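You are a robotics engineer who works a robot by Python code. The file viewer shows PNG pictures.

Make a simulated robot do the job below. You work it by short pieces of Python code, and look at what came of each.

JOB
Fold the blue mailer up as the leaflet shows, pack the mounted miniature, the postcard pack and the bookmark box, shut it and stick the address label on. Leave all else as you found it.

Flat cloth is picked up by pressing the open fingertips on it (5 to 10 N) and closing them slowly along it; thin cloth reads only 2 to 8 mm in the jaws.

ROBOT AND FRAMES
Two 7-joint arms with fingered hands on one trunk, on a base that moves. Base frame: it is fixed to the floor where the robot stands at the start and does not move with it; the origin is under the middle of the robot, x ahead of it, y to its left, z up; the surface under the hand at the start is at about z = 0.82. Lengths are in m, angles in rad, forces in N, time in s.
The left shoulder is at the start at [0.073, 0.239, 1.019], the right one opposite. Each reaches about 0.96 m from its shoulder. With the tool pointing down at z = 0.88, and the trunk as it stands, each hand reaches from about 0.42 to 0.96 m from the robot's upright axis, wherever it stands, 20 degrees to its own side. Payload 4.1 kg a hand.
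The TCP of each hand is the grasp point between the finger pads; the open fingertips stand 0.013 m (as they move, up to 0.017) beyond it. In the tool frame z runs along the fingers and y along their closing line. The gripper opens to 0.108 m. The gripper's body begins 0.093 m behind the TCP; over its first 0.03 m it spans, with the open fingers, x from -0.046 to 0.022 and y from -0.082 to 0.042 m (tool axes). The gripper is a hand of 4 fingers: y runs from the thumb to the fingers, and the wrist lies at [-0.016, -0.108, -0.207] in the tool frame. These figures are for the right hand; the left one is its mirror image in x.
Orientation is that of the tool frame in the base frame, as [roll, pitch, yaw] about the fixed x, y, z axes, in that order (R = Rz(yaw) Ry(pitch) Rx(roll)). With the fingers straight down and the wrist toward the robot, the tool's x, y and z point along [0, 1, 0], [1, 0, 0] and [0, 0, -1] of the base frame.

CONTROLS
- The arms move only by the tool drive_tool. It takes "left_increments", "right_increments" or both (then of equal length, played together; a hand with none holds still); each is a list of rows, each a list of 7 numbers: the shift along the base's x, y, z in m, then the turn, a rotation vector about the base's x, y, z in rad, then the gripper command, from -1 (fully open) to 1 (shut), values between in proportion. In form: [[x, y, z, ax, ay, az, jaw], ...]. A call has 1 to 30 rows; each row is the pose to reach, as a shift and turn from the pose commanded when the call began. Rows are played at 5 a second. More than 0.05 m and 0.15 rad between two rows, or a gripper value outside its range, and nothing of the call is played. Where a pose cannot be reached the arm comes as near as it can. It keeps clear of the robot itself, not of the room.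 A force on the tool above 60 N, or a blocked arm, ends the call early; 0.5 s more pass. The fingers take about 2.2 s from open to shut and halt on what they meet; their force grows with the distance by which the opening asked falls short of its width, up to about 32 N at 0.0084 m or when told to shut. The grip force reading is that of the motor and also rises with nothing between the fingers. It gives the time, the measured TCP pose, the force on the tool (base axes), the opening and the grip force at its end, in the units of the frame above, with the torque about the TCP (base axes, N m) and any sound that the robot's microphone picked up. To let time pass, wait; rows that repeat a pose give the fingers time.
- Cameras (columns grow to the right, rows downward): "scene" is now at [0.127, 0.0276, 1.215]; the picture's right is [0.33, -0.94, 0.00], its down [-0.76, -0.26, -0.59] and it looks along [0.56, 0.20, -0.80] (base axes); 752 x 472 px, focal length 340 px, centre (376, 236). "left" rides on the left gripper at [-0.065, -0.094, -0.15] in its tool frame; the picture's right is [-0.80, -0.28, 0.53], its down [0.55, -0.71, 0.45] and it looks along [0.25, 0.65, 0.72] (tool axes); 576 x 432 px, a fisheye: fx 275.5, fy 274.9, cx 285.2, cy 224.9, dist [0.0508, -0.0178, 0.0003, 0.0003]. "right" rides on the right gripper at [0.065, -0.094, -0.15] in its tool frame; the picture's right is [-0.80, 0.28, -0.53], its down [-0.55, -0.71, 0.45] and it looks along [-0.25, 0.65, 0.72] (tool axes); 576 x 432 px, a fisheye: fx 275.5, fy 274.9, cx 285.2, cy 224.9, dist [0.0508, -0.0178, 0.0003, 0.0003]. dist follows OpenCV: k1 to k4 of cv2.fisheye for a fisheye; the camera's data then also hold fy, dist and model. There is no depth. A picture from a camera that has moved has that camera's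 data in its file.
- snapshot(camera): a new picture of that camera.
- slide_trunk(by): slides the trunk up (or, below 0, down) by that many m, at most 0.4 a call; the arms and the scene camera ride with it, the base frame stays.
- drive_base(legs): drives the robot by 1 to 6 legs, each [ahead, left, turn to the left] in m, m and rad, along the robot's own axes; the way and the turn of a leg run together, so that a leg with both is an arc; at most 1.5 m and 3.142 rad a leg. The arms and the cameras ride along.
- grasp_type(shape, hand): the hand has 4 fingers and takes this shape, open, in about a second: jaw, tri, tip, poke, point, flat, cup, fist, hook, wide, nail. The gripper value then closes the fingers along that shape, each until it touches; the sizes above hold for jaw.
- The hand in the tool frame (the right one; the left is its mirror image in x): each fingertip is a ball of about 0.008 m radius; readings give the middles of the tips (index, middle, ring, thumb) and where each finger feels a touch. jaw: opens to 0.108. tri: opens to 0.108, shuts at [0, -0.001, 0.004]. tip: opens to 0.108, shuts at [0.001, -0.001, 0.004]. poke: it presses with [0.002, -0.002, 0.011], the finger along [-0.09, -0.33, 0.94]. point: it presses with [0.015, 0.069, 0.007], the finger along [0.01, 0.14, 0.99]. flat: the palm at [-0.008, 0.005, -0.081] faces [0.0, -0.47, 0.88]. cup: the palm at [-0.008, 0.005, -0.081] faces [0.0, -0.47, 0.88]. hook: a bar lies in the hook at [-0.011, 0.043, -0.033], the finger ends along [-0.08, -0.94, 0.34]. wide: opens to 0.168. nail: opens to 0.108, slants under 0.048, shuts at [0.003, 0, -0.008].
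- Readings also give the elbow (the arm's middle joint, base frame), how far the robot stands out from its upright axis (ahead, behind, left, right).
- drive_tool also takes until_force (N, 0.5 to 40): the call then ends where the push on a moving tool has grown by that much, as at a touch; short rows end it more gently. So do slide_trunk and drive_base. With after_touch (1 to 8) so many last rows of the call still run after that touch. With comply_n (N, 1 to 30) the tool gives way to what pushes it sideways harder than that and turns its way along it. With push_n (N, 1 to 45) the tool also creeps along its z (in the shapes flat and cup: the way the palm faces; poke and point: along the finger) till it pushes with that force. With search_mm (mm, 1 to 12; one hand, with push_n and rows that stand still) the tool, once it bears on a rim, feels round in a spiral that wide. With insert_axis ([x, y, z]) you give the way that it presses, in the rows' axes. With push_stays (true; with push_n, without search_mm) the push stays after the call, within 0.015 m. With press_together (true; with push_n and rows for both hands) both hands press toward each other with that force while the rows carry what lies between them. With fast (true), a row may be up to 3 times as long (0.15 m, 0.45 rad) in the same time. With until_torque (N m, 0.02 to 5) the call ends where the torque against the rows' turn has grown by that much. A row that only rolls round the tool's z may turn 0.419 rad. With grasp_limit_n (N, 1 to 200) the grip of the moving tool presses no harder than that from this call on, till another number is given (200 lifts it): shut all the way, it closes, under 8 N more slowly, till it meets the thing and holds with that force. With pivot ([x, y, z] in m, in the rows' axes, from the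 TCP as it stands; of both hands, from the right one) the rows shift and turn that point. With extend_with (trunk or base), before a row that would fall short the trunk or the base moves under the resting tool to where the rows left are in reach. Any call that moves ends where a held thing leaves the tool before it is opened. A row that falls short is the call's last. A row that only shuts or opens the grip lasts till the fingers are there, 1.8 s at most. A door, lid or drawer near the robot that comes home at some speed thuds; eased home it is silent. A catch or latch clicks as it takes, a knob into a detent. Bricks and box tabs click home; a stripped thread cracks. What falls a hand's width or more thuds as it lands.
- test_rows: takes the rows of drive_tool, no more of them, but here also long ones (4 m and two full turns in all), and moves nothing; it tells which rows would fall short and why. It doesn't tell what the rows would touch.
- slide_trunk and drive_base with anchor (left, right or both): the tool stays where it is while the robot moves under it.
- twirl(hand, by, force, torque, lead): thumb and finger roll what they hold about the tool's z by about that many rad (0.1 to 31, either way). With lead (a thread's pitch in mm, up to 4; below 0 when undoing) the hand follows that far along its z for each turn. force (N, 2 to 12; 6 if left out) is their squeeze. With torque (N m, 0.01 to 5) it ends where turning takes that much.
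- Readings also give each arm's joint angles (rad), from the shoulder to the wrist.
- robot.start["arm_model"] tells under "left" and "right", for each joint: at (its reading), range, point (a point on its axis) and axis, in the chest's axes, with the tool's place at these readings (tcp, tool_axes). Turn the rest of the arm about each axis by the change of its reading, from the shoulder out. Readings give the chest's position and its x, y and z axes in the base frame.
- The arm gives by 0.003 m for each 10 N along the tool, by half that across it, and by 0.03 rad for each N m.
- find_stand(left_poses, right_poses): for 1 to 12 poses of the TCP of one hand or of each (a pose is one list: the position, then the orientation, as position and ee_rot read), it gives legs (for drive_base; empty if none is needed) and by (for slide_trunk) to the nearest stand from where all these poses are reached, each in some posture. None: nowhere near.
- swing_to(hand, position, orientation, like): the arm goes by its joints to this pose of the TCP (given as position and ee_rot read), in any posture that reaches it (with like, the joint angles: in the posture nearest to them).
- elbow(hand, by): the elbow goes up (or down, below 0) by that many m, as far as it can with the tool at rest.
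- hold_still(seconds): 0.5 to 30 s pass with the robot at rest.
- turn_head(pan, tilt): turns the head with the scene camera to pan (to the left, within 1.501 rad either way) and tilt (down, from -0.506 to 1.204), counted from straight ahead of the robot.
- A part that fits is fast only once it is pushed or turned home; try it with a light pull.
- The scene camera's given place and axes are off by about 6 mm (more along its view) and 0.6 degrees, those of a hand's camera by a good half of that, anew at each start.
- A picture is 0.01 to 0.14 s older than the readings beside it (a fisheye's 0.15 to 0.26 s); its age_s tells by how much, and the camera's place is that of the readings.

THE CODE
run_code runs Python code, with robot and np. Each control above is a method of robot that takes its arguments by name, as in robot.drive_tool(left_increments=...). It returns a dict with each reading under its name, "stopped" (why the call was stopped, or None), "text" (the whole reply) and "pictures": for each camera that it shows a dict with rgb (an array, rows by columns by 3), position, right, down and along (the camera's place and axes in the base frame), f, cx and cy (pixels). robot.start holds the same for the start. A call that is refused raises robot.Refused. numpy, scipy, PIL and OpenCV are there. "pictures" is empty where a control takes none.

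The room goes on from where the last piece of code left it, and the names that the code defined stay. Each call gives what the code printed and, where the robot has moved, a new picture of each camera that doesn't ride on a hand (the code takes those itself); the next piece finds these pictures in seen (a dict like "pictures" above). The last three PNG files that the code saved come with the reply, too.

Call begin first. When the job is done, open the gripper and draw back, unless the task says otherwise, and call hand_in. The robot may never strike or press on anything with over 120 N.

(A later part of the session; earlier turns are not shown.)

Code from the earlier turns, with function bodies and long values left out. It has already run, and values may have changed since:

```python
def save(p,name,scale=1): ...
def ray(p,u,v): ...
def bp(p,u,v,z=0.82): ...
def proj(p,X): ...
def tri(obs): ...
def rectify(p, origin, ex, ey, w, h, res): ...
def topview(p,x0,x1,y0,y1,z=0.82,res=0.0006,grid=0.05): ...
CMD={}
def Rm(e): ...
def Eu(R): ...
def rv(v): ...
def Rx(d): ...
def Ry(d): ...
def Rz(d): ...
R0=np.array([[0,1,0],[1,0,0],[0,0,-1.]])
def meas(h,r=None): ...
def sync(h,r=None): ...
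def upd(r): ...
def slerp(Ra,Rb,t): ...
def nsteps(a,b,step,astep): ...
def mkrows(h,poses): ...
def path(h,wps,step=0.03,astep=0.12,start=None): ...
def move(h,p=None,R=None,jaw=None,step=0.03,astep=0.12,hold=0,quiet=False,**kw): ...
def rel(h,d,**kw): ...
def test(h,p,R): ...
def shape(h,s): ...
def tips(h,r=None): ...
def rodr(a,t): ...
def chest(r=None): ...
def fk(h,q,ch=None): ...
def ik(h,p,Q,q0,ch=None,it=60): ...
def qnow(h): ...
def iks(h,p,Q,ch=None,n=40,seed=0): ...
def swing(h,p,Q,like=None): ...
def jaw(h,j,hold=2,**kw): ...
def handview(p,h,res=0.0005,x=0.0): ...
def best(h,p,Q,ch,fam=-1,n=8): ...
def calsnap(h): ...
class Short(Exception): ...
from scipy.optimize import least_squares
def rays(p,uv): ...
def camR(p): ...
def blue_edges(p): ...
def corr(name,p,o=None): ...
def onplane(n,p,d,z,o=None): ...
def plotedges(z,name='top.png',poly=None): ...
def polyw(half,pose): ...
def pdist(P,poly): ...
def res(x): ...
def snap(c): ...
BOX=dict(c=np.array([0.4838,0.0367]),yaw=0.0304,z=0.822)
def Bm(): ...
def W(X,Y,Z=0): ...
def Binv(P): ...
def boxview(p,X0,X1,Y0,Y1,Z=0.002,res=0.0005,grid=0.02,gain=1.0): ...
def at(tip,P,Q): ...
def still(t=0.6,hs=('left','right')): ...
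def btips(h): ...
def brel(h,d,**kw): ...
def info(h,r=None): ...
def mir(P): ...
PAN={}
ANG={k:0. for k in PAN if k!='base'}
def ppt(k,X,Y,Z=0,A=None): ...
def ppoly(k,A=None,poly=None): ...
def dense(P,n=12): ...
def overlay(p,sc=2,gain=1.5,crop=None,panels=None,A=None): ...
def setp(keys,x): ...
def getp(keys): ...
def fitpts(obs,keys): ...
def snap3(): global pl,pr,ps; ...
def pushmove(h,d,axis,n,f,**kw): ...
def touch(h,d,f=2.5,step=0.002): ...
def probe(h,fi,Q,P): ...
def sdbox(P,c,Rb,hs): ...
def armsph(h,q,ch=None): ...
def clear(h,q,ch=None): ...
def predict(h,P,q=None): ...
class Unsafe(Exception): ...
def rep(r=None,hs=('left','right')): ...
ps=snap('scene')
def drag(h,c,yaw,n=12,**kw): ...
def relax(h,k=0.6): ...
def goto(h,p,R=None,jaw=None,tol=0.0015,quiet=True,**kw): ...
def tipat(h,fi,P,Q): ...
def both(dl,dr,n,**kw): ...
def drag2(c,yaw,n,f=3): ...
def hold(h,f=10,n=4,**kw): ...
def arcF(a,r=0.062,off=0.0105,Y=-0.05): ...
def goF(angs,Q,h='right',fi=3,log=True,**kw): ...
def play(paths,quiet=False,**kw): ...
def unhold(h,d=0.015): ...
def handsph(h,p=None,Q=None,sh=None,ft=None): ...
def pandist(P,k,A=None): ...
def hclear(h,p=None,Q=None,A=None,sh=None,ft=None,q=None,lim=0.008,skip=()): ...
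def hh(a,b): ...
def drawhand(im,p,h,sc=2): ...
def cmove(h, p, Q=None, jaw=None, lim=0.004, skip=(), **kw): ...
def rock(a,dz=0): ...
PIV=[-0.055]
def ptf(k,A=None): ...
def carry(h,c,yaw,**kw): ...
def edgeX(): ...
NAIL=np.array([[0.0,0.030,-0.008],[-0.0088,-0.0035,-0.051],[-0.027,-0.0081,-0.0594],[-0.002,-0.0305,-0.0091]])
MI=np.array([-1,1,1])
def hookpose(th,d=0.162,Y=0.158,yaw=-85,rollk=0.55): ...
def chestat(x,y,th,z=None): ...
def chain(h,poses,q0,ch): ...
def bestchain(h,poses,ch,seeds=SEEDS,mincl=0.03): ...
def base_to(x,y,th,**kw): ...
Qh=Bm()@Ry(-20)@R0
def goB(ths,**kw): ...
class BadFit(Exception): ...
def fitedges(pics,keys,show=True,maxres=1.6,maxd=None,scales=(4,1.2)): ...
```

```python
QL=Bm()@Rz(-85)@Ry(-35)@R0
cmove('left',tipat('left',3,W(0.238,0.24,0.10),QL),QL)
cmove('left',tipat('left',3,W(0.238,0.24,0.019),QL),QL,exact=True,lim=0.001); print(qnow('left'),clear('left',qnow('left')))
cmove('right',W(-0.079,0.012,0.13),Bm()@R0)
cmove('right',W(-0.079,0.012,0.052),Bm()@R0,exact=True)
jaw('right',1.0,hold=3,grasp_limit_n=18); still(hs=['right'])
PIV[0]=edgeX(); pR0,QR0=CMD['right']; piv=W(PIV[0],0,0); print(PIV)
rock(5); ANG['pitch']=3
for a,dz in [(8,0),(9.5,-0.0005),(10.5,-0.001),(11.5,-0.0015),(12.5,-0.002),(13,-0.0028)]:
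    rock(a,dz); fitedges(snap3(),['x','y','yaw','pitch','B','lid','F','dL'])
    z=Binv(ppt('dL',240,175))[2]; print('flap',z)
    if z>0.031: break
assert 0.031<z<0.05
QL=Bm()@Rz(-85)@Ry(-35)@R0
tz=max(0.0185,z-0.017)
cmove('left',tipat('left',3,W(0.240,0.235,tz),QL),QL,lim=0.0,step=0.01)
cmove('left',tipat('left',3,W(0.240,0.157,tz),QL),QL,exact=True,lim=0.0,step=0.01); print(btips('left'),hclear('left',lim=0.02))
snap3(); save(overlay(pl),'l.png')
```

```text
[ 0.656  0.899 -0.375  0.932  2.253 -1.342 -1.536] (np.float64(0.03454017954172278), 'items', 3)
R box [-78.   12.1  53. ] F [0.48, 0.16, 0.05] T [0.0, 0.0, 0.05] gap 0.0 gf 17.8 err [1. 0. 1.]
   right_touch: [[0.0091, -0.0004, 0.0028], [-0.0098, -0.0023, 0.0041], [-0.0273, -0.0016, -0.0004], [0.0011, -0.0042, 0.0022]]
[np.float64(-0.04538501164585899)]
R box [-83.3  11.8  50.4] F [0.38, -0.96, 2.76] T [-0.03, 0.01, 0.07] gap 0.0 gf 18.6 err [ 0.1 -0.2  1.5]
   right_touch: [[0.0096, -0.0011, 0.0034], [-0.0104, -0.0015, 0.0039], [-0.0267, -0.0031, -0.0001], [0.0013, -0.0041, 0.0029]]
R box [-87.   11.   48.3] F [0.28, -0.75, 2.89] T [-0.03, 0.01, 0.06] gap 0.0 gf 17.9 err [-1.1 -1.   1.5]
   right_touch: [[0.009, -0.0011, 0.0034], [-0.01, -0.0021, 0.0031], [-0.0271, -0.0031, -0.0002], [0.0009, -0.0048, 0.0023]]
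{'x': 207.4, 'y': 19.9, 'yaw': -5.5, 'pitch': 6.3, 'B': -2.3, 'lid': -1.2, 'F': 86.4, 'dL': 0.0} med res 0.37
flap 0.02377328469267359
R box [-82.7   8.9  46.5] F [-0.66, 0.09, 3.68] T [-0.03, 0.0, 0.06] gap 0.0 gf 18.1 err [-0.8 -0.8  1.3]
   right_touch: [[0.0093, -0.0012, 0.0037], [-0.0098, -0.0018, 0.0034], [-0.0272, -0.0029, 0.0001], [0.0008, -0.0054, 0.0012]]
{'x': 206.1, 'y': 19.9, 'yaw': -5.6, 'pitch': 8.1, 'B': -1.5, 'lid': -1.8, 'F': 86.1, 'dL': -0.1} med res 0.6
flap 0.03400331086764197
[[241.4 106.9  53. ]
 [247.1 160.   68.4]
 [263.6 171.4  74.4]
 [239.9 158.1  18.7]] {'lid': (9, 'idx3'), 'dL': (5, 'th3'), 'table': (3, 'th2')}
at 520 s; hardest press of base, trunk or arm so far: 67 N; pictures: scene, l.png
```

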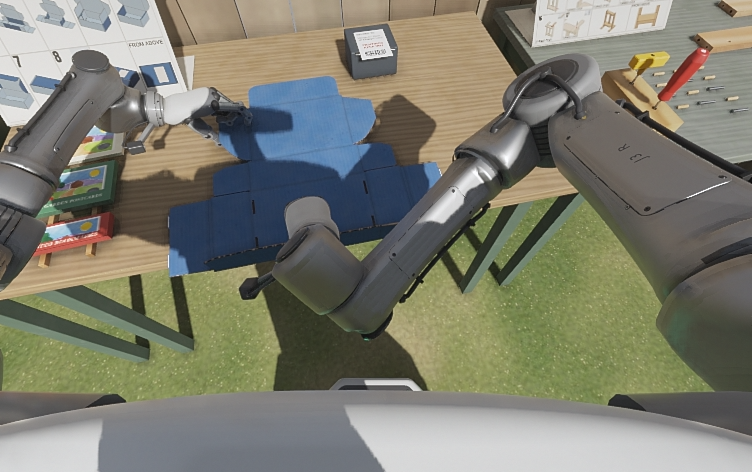

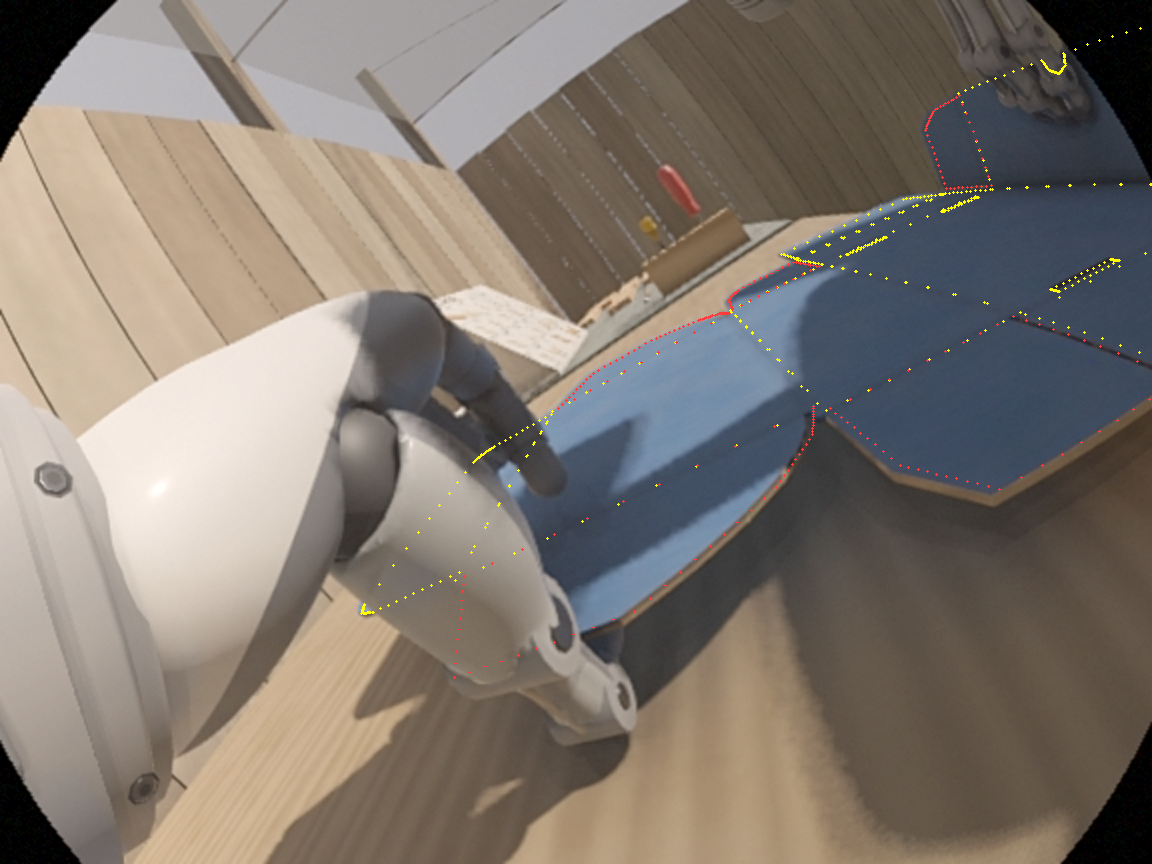

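```python
rock(8,0.0012); rock(7,0.0025); info('left')
jaw('right',0.0,hold=3); sync('right')
cmove('right',CMD['right'][0]+[0.015,0,0.075],lim=0.002); shape('right','poke'); sync('right')
Qh=Bm()@Ry(-20)@R0
cmove('right',tipat('right',0,W(0.035,0.02,0.125),Qh),Qh)
fitedges(snap3(),['x','y','yaw','pitch','B','lid','F','dL']); info('left')
cmove('right',tipat('right',0,W(0.038,0.02,0.035),Qh),Qh,exact=True)
move('right',tipat('right',0,W(0.038,0.02,0.014),Qh),Qh,step=0.004,quiet=True); touch('right',[0,0,-0.01],3); hold('right',18,n=6); info('right'); info('left')
ANG.update(pitch=0,B=8,lid=3,dL=3)
def goB(ths,**kw):
    for th in ths:
        p,Q=hookpose(th,**kw); r=move('left',p,Q,step=0.012,astep=0.06,hold=2,quiet=True); a=np.radians(th); F=np.array(r['left_mean force'])@Bm()
        T=[i for i,t in enumerate(r.get('left_touch') or []) if t is not None]
        print(th,'Fn',round(F@[np.sin(a),0,-np.cos(a)],2),'F',F.round(1),'tip',btips('left')[3],'touch',T,'RF',r['right_mean force'])
        if np.linalg.norm(F)>8 or not T: print('stop'); break
goB([18,28,38,48],Y=0.155)
ANG.update(B=36,lid=12,dL=12); snap3()
save(overlay(pr),'r.png'); save(overlay(pl),'l.png')
fitedges([ps,pl,pr],['x','y','yaw','B','lid','dL']); print(hclear('left'),hclear('right'),qnow('left'))
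save(overlay(pr),'r.png'); save(overlay(pl),'l.png')
```

```text
R box [-80.1   7.8  48.4] F [0.13, 0.36, -0.01] T [-0.03, 0.03, 0.1] gap 0.0006 gf 18.0 err [-0.8 -1.8  0.4]
   left_touch: [-, -, -, [0.0007, -0.0273, -0.0148]] | right_touch: [[0.0081, -0.0005, 0.0032], [-0.0094, -0.0022, 0.0036], [-0.0272, -0.0031, -0.0003], [0.0018, -0.0038, 0.0016]]
R box [-78.9   8.4  49.7] F [-0.25, 0.2, -0.18] T [0.04, -0.04, 0.08] gap 0.0006 gf 18.0 err [-0.4 -1.3 -0.3]
   left_touch: [-, -, -, [0.0007, -0.027, -0.0153]] | right_touch: [[0.0086, -0.0013, 0.0031], [-0.0089, -0.0022, 0.0035], [-0.027, -0.0031, 0.0004], [0.001, -0.0039, 0.0017]]
L [240.3 127.2  29.7] F [-0.19, -0.11, -0.61] idx [241.6 106.3  53.2] th [240.1 157.5  18.9] touch [None, None, None, [0.0007, -0.027, -0.0153]] None
{'x': 208.8, 'y': 19.6, 'yaw': -5.9, 'pitch': 7.1, 'B': -3.6, 'lid': 0.9, 'F': 88.7, 'dL': 2.1} med res 0.61
L [237.1 129.   28.2] F [0.0, 0.6, 0.0] idx [238.1 108.2  51.8] th [235.8 159.7  18.1] touch [None, None, None, [0.0005, -0.0255, -0.0159]] None
R [35.8 15.8 11.3] F [0.83, -1.3, 14.7] idx [38.6 18.   8.7] th [16.3 21.1 51.8] touch [[0.0044, 0.0048, 0.0115], None, None, None] None
L [236.6 126.9  28.4] F [0.48, 0.2, -1.1] idx [237.6 106.1  52. ] th [235.6 157.1  17.2] touch [None, None, None, [0.0002, -0.0262, -0.0147]] None
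18 Fn 1.5 F [ 0.   2.  -1.6] tip [232.3 152.7  39.4] touch [3] RF [1.32, -1.77, 17.06]
28 Fn 2.02 F [ 0.4  0.6 -2.1] tip [221.6 153.1  66.4] touch [3] RF [1.08, -2.45, 19.36]
38 Fn 2.19 F [ 0.7  0.1 -2.3] tip [210.5 154.6  92.4] touch [3] RF [3.74, -1.71, 17.45]
48 Fn 1.79 F [ 1.1  1.2 -1.4] tip [192.9 152.1 112.4] touch [3] RF [2.13, -1.96, 17.53]
{'x': 205.4, 'y': 19.1, 'yaw': -5.9, 'B': 37.4, 'lid': 7.9, 'dL': 20.0} med res 0.66
{'dL': (0, 'th3')} {'base': (-1, 'idx3'), 'table': (1, 'idx3')} [ 0.473  1.035 -0.344  1.655  2.192 -0.888 -1.477]
at 541 s; hardest press of base, trunk or arm so far: 67 N; pictures: scene, r.png, l.png
```

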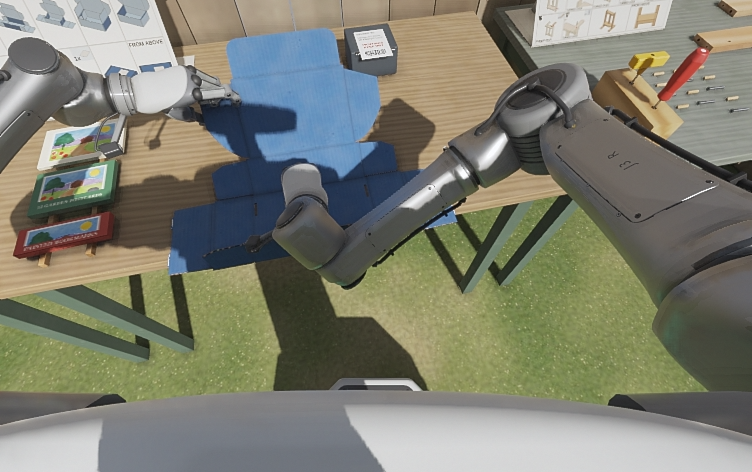

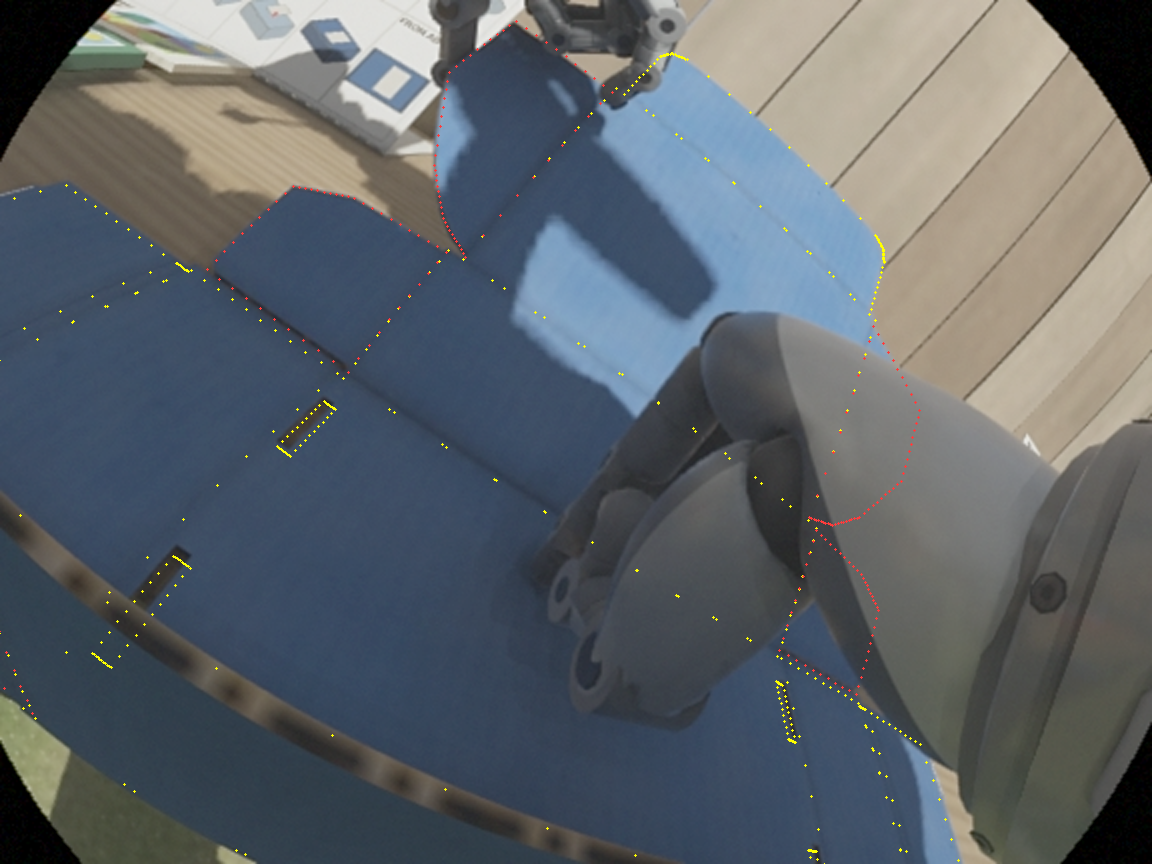

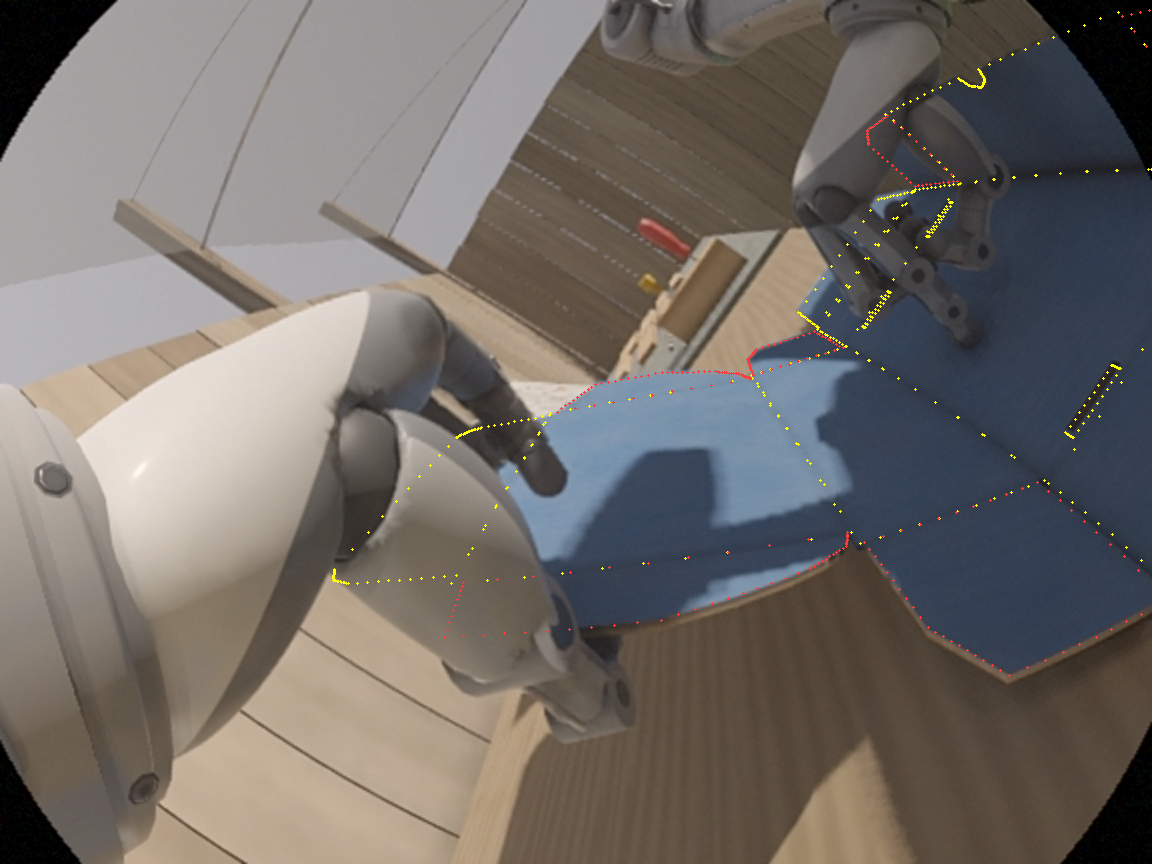

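```python
for B in (80,90,95): print(B,hclear('right',A={**ANG,'B':B,'lid':7},lim=0.02,q=qnow('right')))
goB([58,68,78],Y=0.154)
ANG.update(B=68,lid=7,dL=18); fitedges(snap3(),['x','y','yaw','B','lid','dL']); print(hclear('left'),hclear('right'),qnow('left'))
goB([88,98],Y=0.154)
ANG.update(B=89,lid=6); snap3(); save(overlay(pr),'r.png'); save(overlay(pl),'l.png')
fitedges([ps,pl,pr],['x','y','yaw','B','lid','dL']); print(hclear('left'),hclear('right',lim=0.02),qnow('left'))
save(overlay(pr),'r.png'); save(overlay(pl),'l.png')
```

```text
80 {'base': (-1, 'idx3'), 'F': (19, 'flange'), 'B': (15, 'mid1'), 'table': (1, 'idx3')}
90 {'base': (-1, 'idx3'), 'F': (19, 'flange'), 'B': (6, 'mid1'), 'lid': (11, 'mid1'), 'table': (1, 'idx3')}
95 {'base': (-1, 'idx3'), 'F': (19, 'flange'), 'B': (1, 'mid1'), 'lid': (5, 'mid1'), 'table': (1, 'idx3')}
58 Fn 1.5 F [ 1.6  1.2 -0.3] tip [171.3 153.2 132.2] touch [3] RF [1.75, -1.66, 17.8]
68 Fn 1.54 F [ 1.5  0.7 -0.5] tip [145.8 151.9 145.7] touch [3] RF [-2.24, -1.78, 16.97]
78 Fn 1.35 F [ 1.1  1.8 -1.2] tip [121.7 152.3 156.9] touch [3] RF [-5.05, -1.73, 17.09]
{'x': 205.0, 'y': 18.9, 'yaw': -6.0, 'B': 66.8, 'lid': 9.9, 'dL': 22.3} med res 0.62
{'dL': (1, 'ring2')} {'base': (-3, 'idx3'), 'table': (-1, 'idx3')} [ 0.208  1.169 -0.199  2.063  2.157 -0.634 -1.6  ]
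88 Fn 1.46 F [1.5 1.  0.4] tip [ 92.5 153.6 162.1] touch [2, 3] RF [-6.52, -1.4, 17.56]
98 Fn 1.15 F [ 1.2  1.1 -0.4] tip [ 62.8 152.2 164.3] touch [3] RF [-5.61, -1.23, 17.01]
{'x': 203.8, 'y': 18.4, 'yaw': -6.2, 'B': 88.3, 'lid': 7.4, 'dL': 22.9} med res 0.68
{'dL': (0, 'ring2')} {'base': (-3, 'idx3'), 'F': (20, 'flange'), 'B': (10, 'mid1'), 'lid': (16, 'mid1'), 'table': (-1, 'idx3')} [-0.021  1.176 -0.068  2.267  2.117 -0.525 -1.759]
at 547 s; hardest press of base, trunk or arm so far: 67 N; pictures: scene, r.png, l.png
```

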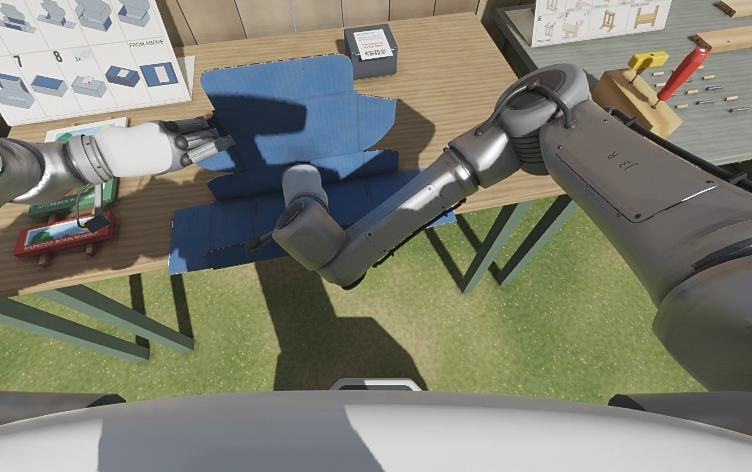

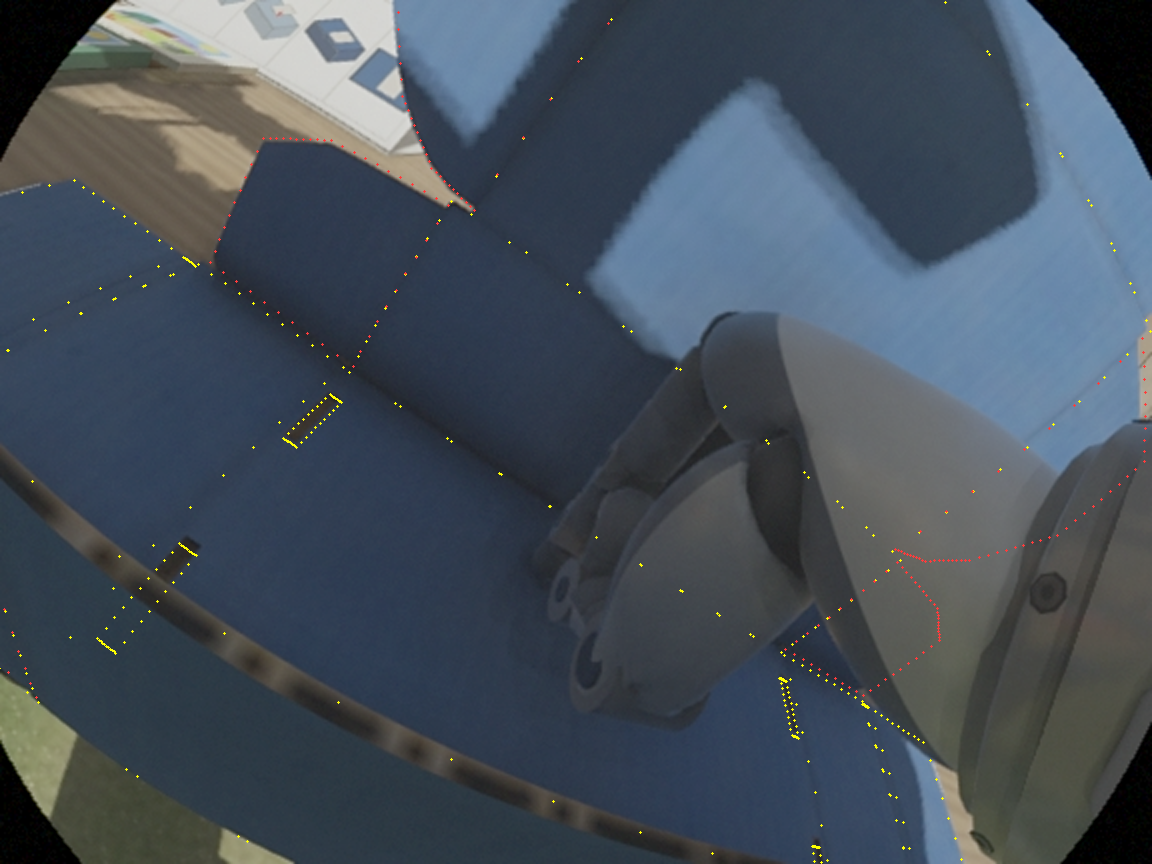

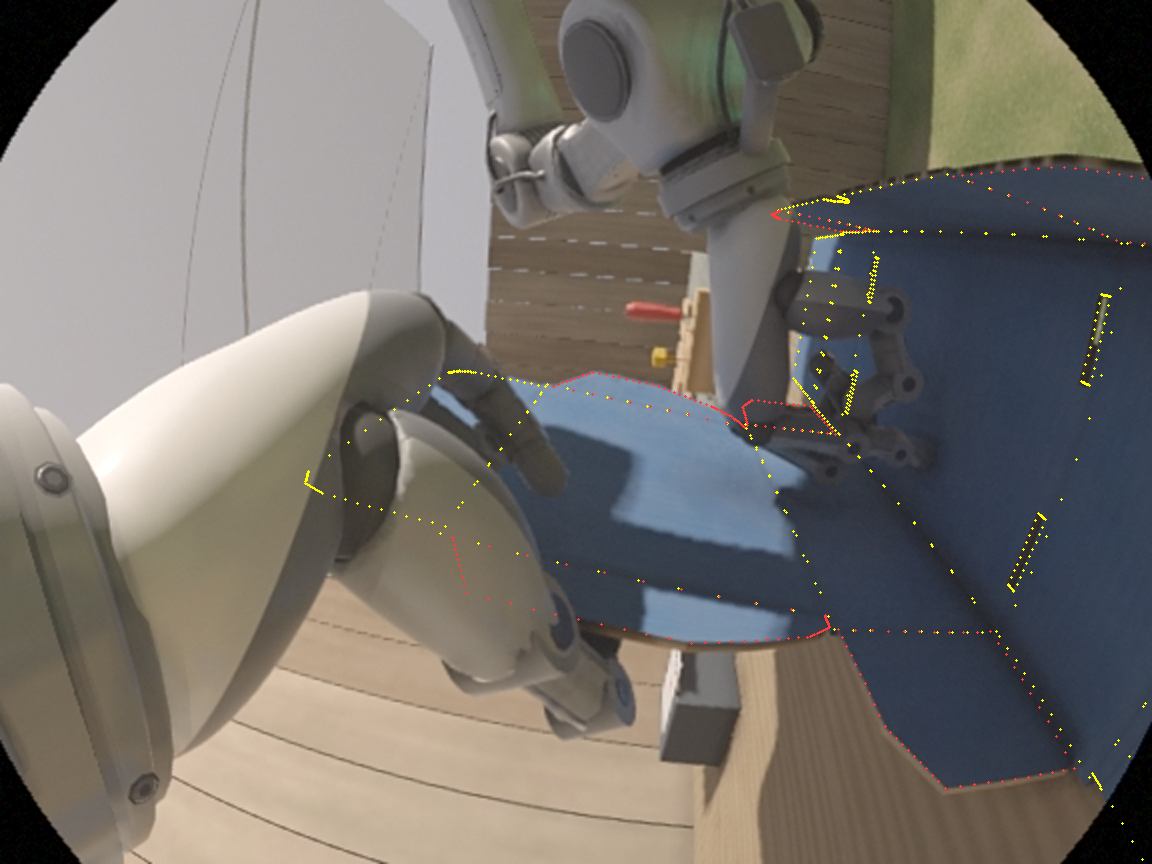

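```python
goB([85,72,62,54],Y=0.156)
ANG.update(B=50,lid=2,dL=6); fitedges(snap3(),['x','y','yaw','B','lid','dL'])
unhold('right'); cmove('right',CMD['right'][0]+[-0.02,0,0.10])
Qh=Bm()@Rz(15)@R0
cmove('right',W(0.02,-0.24,0.13),Qh); shape('right','jaw'); jaw('right',-0.4); sync('right')
cmove('right',W(0.022,-0.238,0.028),Qh,exact=True); touch('right',[0,0,-0.02],3); hold('right',22,n=6); info('right'); print(btips('right'))
fitedges(snap3(),['x','y','yaw','B','lid','dL'])
def hookpose(th,d=0.162,Y=0.158,yaw=-85):
    roll=0.55*max(th-10,0)+0.35*max(th-85,0)
    a=np.radians(th); Q=Bm()@Ry(-roll)@Rz(yaw)@Ry(-35)@R0
    P=W(*(np.array([0.077,Y,0.001])+d*np.array([np.cos(a),0,np.sin(a)])+0.0105*np.array([np.sin(a),0,-np.cos(a)])))
    return at(NAIL[3]*MI,P,Q),Q
q=qnow('left')
for th in range(60,150,12):
    p,Q=hookpose(th,Y=0.154); q,e=ik('left',p,Q,q); A={**ANG,'B':th-10,'lid':8,'dL':22}
    print(th,q,round(e,4),clear('left',q),hclear('left',p,Q,A,q=q),hclear('right',A=A,lim=0.02,q=qnow('right'),skip=('table','IR')))
```

```text
85 Fn 0.8 F [1.  0.3 2.6] tip [102.  155.  162.7] touch [2, 3] RF [-6.23, -1.04, 18.34]
72 Fn 0.89 F [ 0.8  0.7 -0.5] tip [137.4 154.9 151.2] touch [3] RF [-5.11, -1.4, 18.25]
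62 Fn 0.44 F [ 0.4  0.6 -0.2] tip [162.  157.2 135.5] touch [3] RF [-5.69, -0.89, 18.51]
54 Fn 0.18 F [-0.2  0.6 -0.5] tip [181.1 155.  122.5] touch [3] RF [-5.49, -1.22, 18.39]
{'x': 205.2, 'y': 18.1, 'yaw': -5.9, 'B': 50.4, 'lid': 0.6, 'dL': 13.0} med res 0.72
R [  22.7 -238.4   14.9] F [-0.82, -0.66, 19.01] idx [  64.5 -218.2   11.1] th [ -21.2 -255.6   11.9] touch [[0.0135, 0.0493, 0.0121], [-0.0104, 0.0437, 0.0125], None, [-0.0022, -0.0531, 0.0116]] None
[[  64.5 -218.2   11.1]
 [  68.6 -238.1   11.7]
 [  74.3 -253.7   14.6]
 [ -21.2 -255.6   11.9]]
{'x': 204.1, 'y': 16.1, 'yaw': -5.4, 'B': 50.6, 'lid': -0.5, 'dL': 10.4} med res 0.51
60 [ 0.3803  1.1109 -0.314   1.834   2.1913 -0.7534 -1.5102] 0.0 (np.float64(0.14579331231287), 'items', 2) {'dL': (2, 'th3')} {'SR': (13, 'idx3'), 'TR': (7, 'idx3')}
72 [ 0.2717  1.1625 -0.2532  1.9906  2.1751 -0.6528 -1.5633] 0.0 (np.float64(0.15082922321768116), 'table', 5) {'dL': (2, 'th3')} {'SR': (13, 'idx3'), 'TR': (7, 'idx3')}
84 [ 0.1464  1.1964 -0.1847  2.132   2.1542 -0.5596 -1.6387] 0.0 (np.float64(0.14732943427498074), 'table', 5) {'dL': (0, 'ring2')} {'SR': (13, 'idx3'), 'TR': (7, 'idx3')}
96 [-0.0165  1.1738 -0.0945  2.2618  2.1141 -0.4837 -1.8098] 0.0001 (np.float64(0.1293394045691642), 'table', 5) {'dL': (-1, 'ring2')} {'eBR': (20, 'idx3'), 'SR': (13, 'idx3'), 'TR': (7, 'idx3')}
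108 [-0.1737  1.0845 -0.0116  2.3535  2.0768 -0.4734 -2.0322] 0.0 (np.float64(0.10838988400636135), 'table', 5) {'dL': (-1, 'ring2')} {'eBR': (19, 'idx3'), 'SR': (13, 'idx3'), 'TR': (7, 'idx3')}
120 [-0.3053  0.9332  0.054   2.397   2.0674 -0.5453 -2.3092] 0.0 (np.float64(0.08907598259450189), 'table', 5) {'dL': (-1, 'ring2')} {'eBR': (16, 'idx1'), 'SR': (13, 'idx3'), 'TR': (7, 'idx3')}
132 [-0.4046  0.757   0.0991  2.386   2.0975 -0.6796 -2.6319] 0.0002 (np.float64(0.07380477716698391), 'table', 5) {'dL': (-2, 'ring2')} {'eBR': (17, 'idx2'), 'SR': (13, 'idx3'), 'TR': (7, 'idx3')}
144 [-0.4691  0.5983  0.123   2.3209  2.1466 -0.8415 -2.9683] 0.0002 (np.float64(0.06568083068727212), 'table', 5) {'dL': (-1, 'ring2')} {'eBR': (16, 'idx3'), 'SR': (13, 'idx3'), 'TR': (7, 'idx3')}
at 565 s; hardest press of base, trunk or arm so far: 67 N; pictures: scene
```

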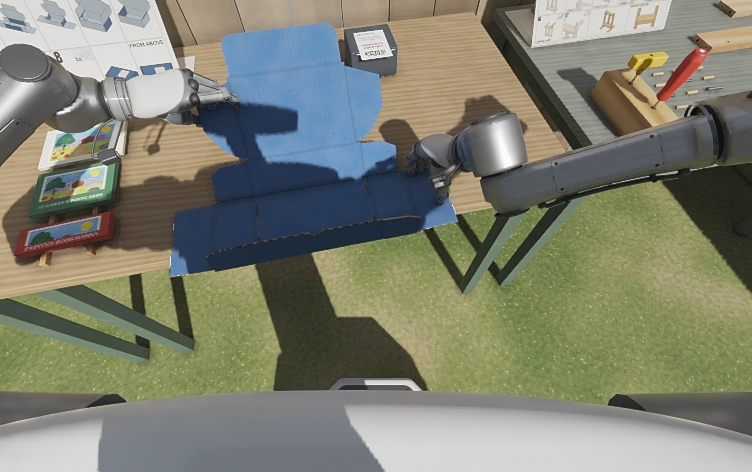

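```python
def hookpose(th,d=0.162,Y=0.158,yaw=-85):
    roll=0.55*max(th-10,0)+0.25*max(th-85,0)
    a=np.radians(th); Q=Bm()@Ry(-roll)@Rz(yaw)@Ry(-35)@R0
    P=W(*(np.array([0.077,Y,0.001])+d*np.array([np.cos(a),0,np.sin(a)])+0.0105*np.array([np.sin(a),0,-np.cos(a)])))
    return at(NAIL[3]*MI,P,Q),Q
goB([66,80,94,106],Y=0.155)
ANG.update(B=96,lid=7,dL=22); fitedges(snap3(),['x','y','yaw','B','lid','dL'])
goB([116,126],Y=0.155)
ANG.update(B=115); snap3(); save(overlay(pr),'r.png'); save(overlay(pl),'l.png'); fitedges([ps,pl,pr],['x','y','yaw','B','lid','dL']); print(qnow('left'))
save(overlay(pr),'r.png'); save(overlay(pl),'l.png')
```

```text
66 Fn 0.39 F [ 0.4  0.2 -0.2] tip [153.1 155.7 141.4] touch [3] RF [-3.57, -1.62, 21.87]
80 Fn 0.75 F [0.8 0.4 0. ] tip [116.8 155.2 155.9] touch [2, 3] RF [-4.04, -0.84, 22.02]
94 Fn 1.14 F [ 1.2  0.6 -0.2] tip [ 79.4 155.9 159.1] touch [2, 3] RF [-4.64, -1.33, 21.47]
106 Fn 1.68 F [1.1 0.6 2.1] tip [ 46.  156.2 156.4] touch [2, 3] RF [-3.47, -0.41, 21.79]
{'x': 201.1, 'y': 16.3, 'yaw': -4.4, 'B': 95.4, 'lid': 3.5, 'dL': 20.6} med res 0.56
116 Fn 2.55 F [ 2.1 -0.5  1.6] tip [ 20.2 156.  147.9] touch [2, 3] RF [-3.69, 0.42, 21.59]
126 Fn 3.22 F [ 2.4 -0.7  2.2] tip [ -6.7 156.1 136.4] touch [2, 3] RF [-3.42, 0.4, 21.19]
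{'x': 198.6, 'y': 17.4, 'yaw': -4.0, 'B': 113.8, 'lid': 2.5, 'dL': 29.1} med res 0.93
[-0.374  0.885  0.065  2.431  2.03  -0.555 -2.372]
at 573 s; hardest press of base, trunk or arm so far: 67 N; pictures: scene, r.png, l.png
```

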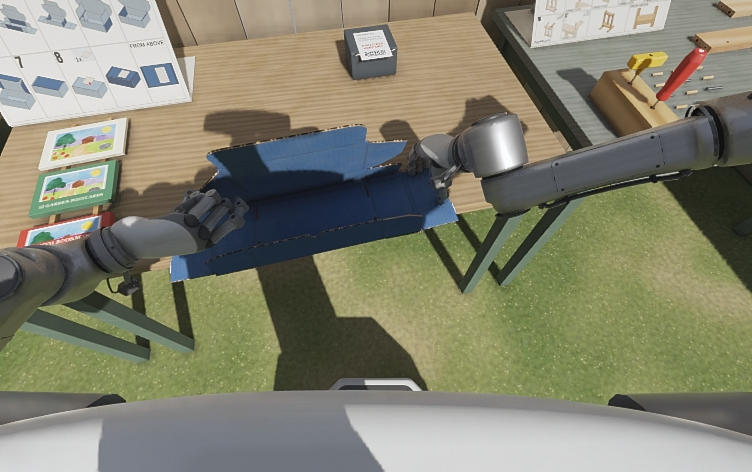

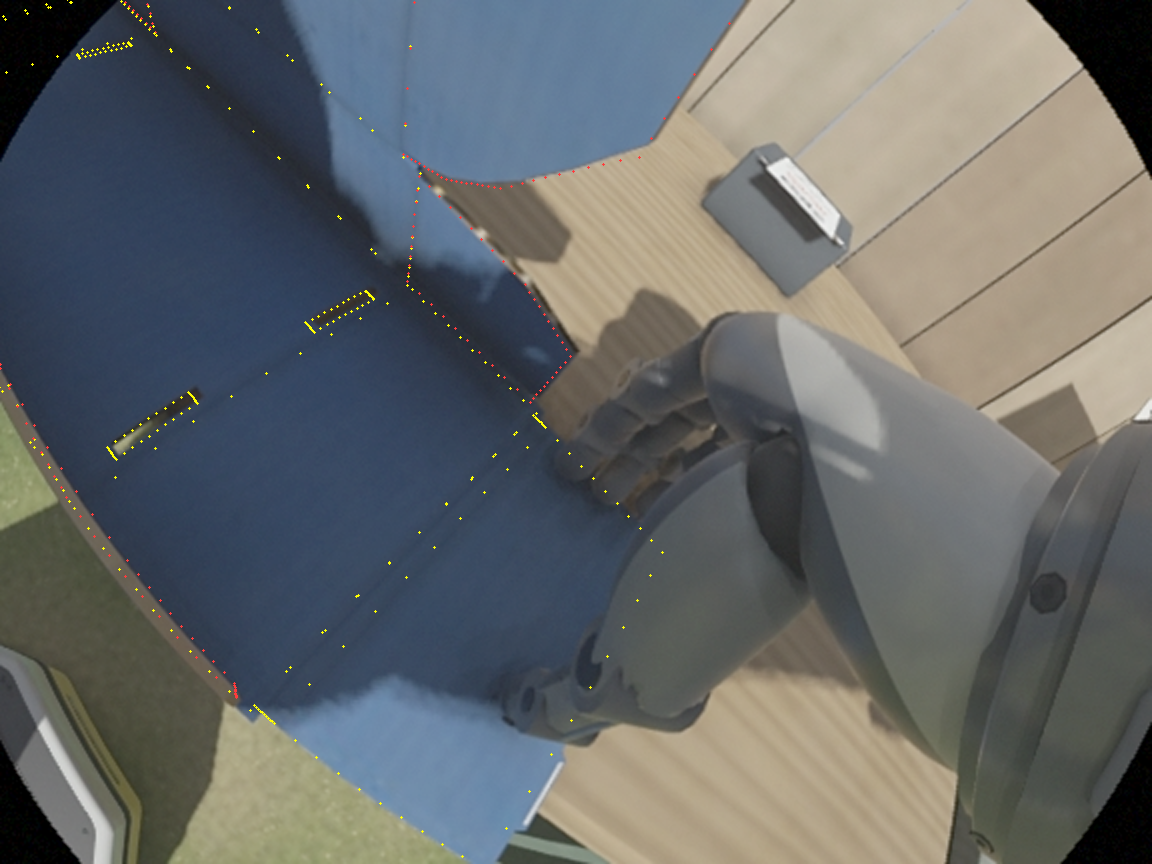

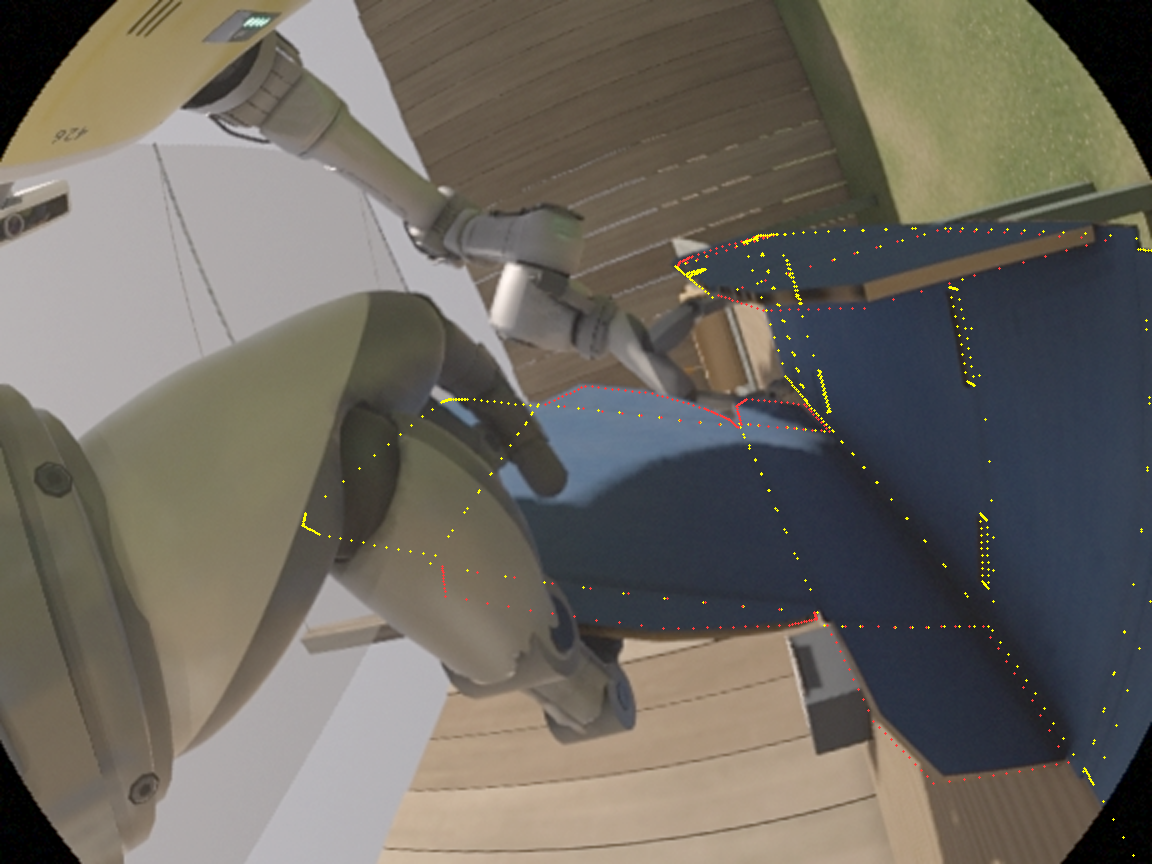

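```python
goB([135,144],Y=0.155)
ANG.update(B=131); snap3(); save(overlay(pr),'r0.png')
try: fitedges([ps,pl,pr],['x','y','yaw','B','lid','dL'])
except BadFit as e: print(e)
print(qnow('left'),qnow('right'))
save(overlay(pl),'l0.png')
goB([130,115,105,97],Y=0.156)
ANG.update(B=92,lid=0,dL=15); fitedges(snap3(),['x','y','yaw','B','lid','dL']); save(overlay(pl),'l.png')
```

```text
135 Fn 3.25 F [ 2.6 -1.1  2. ] tip [-27.1 154.3 122.4] touch [2, 3] RF [-2.64, 0.73, 22.0]
144 Fn 3.67 F [ 0.3 -0.3  4.4] tip [-44.5 153.  104.1] touch [2, 3] RF [-1.93, -0.26, 21.37]
{'x': 198.4, 'y': 17.4, 'yaw': -4.1, 'B': 134.5, 'lid': -2.2, 'dL': 29.1} med res 0.76
[-0.503  0.641  0.096  2.377  2.101 -0.754 -2.868] [ 1.21   0.962 -1.791  2.11   0.326 -0.862  1.518]
130 Fn 2.94 F [ 1.3 -0.8  3.1] tip [-17.1 154.4 129. ] touch [2, 3] RF [-2.57, -1.01, 23.05]
115 Fn 1.83 F [1.1 0.5 1.9] tip [ 17.  153.7 149.3] touch [2, 3] RF [-2.73, -1.11, 21.85]
105 Fn 0.92 F [0.9 0.7 0.3] tip [ 45.2 154.3 158.6] touch [2, 3] RF [-2.09, -1.36, 21.42]
97 Fn 0.39 F [0.4 1.5 0.2] tip [ 67.7 153.2 161.1] touch [2, 3] RF [-2.06, -1.67, 21.62]
{'x': 197.4, 'y': 16.9, 'yaw': -3.9, 'B': 92.3, 'lid': -3.2, 'dL': 21.7} med res 0.53
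at 582 s; hardest press of base, trunk or arm so far: 67 N; pictures: scene, r0.png, l0.png, l.png
```

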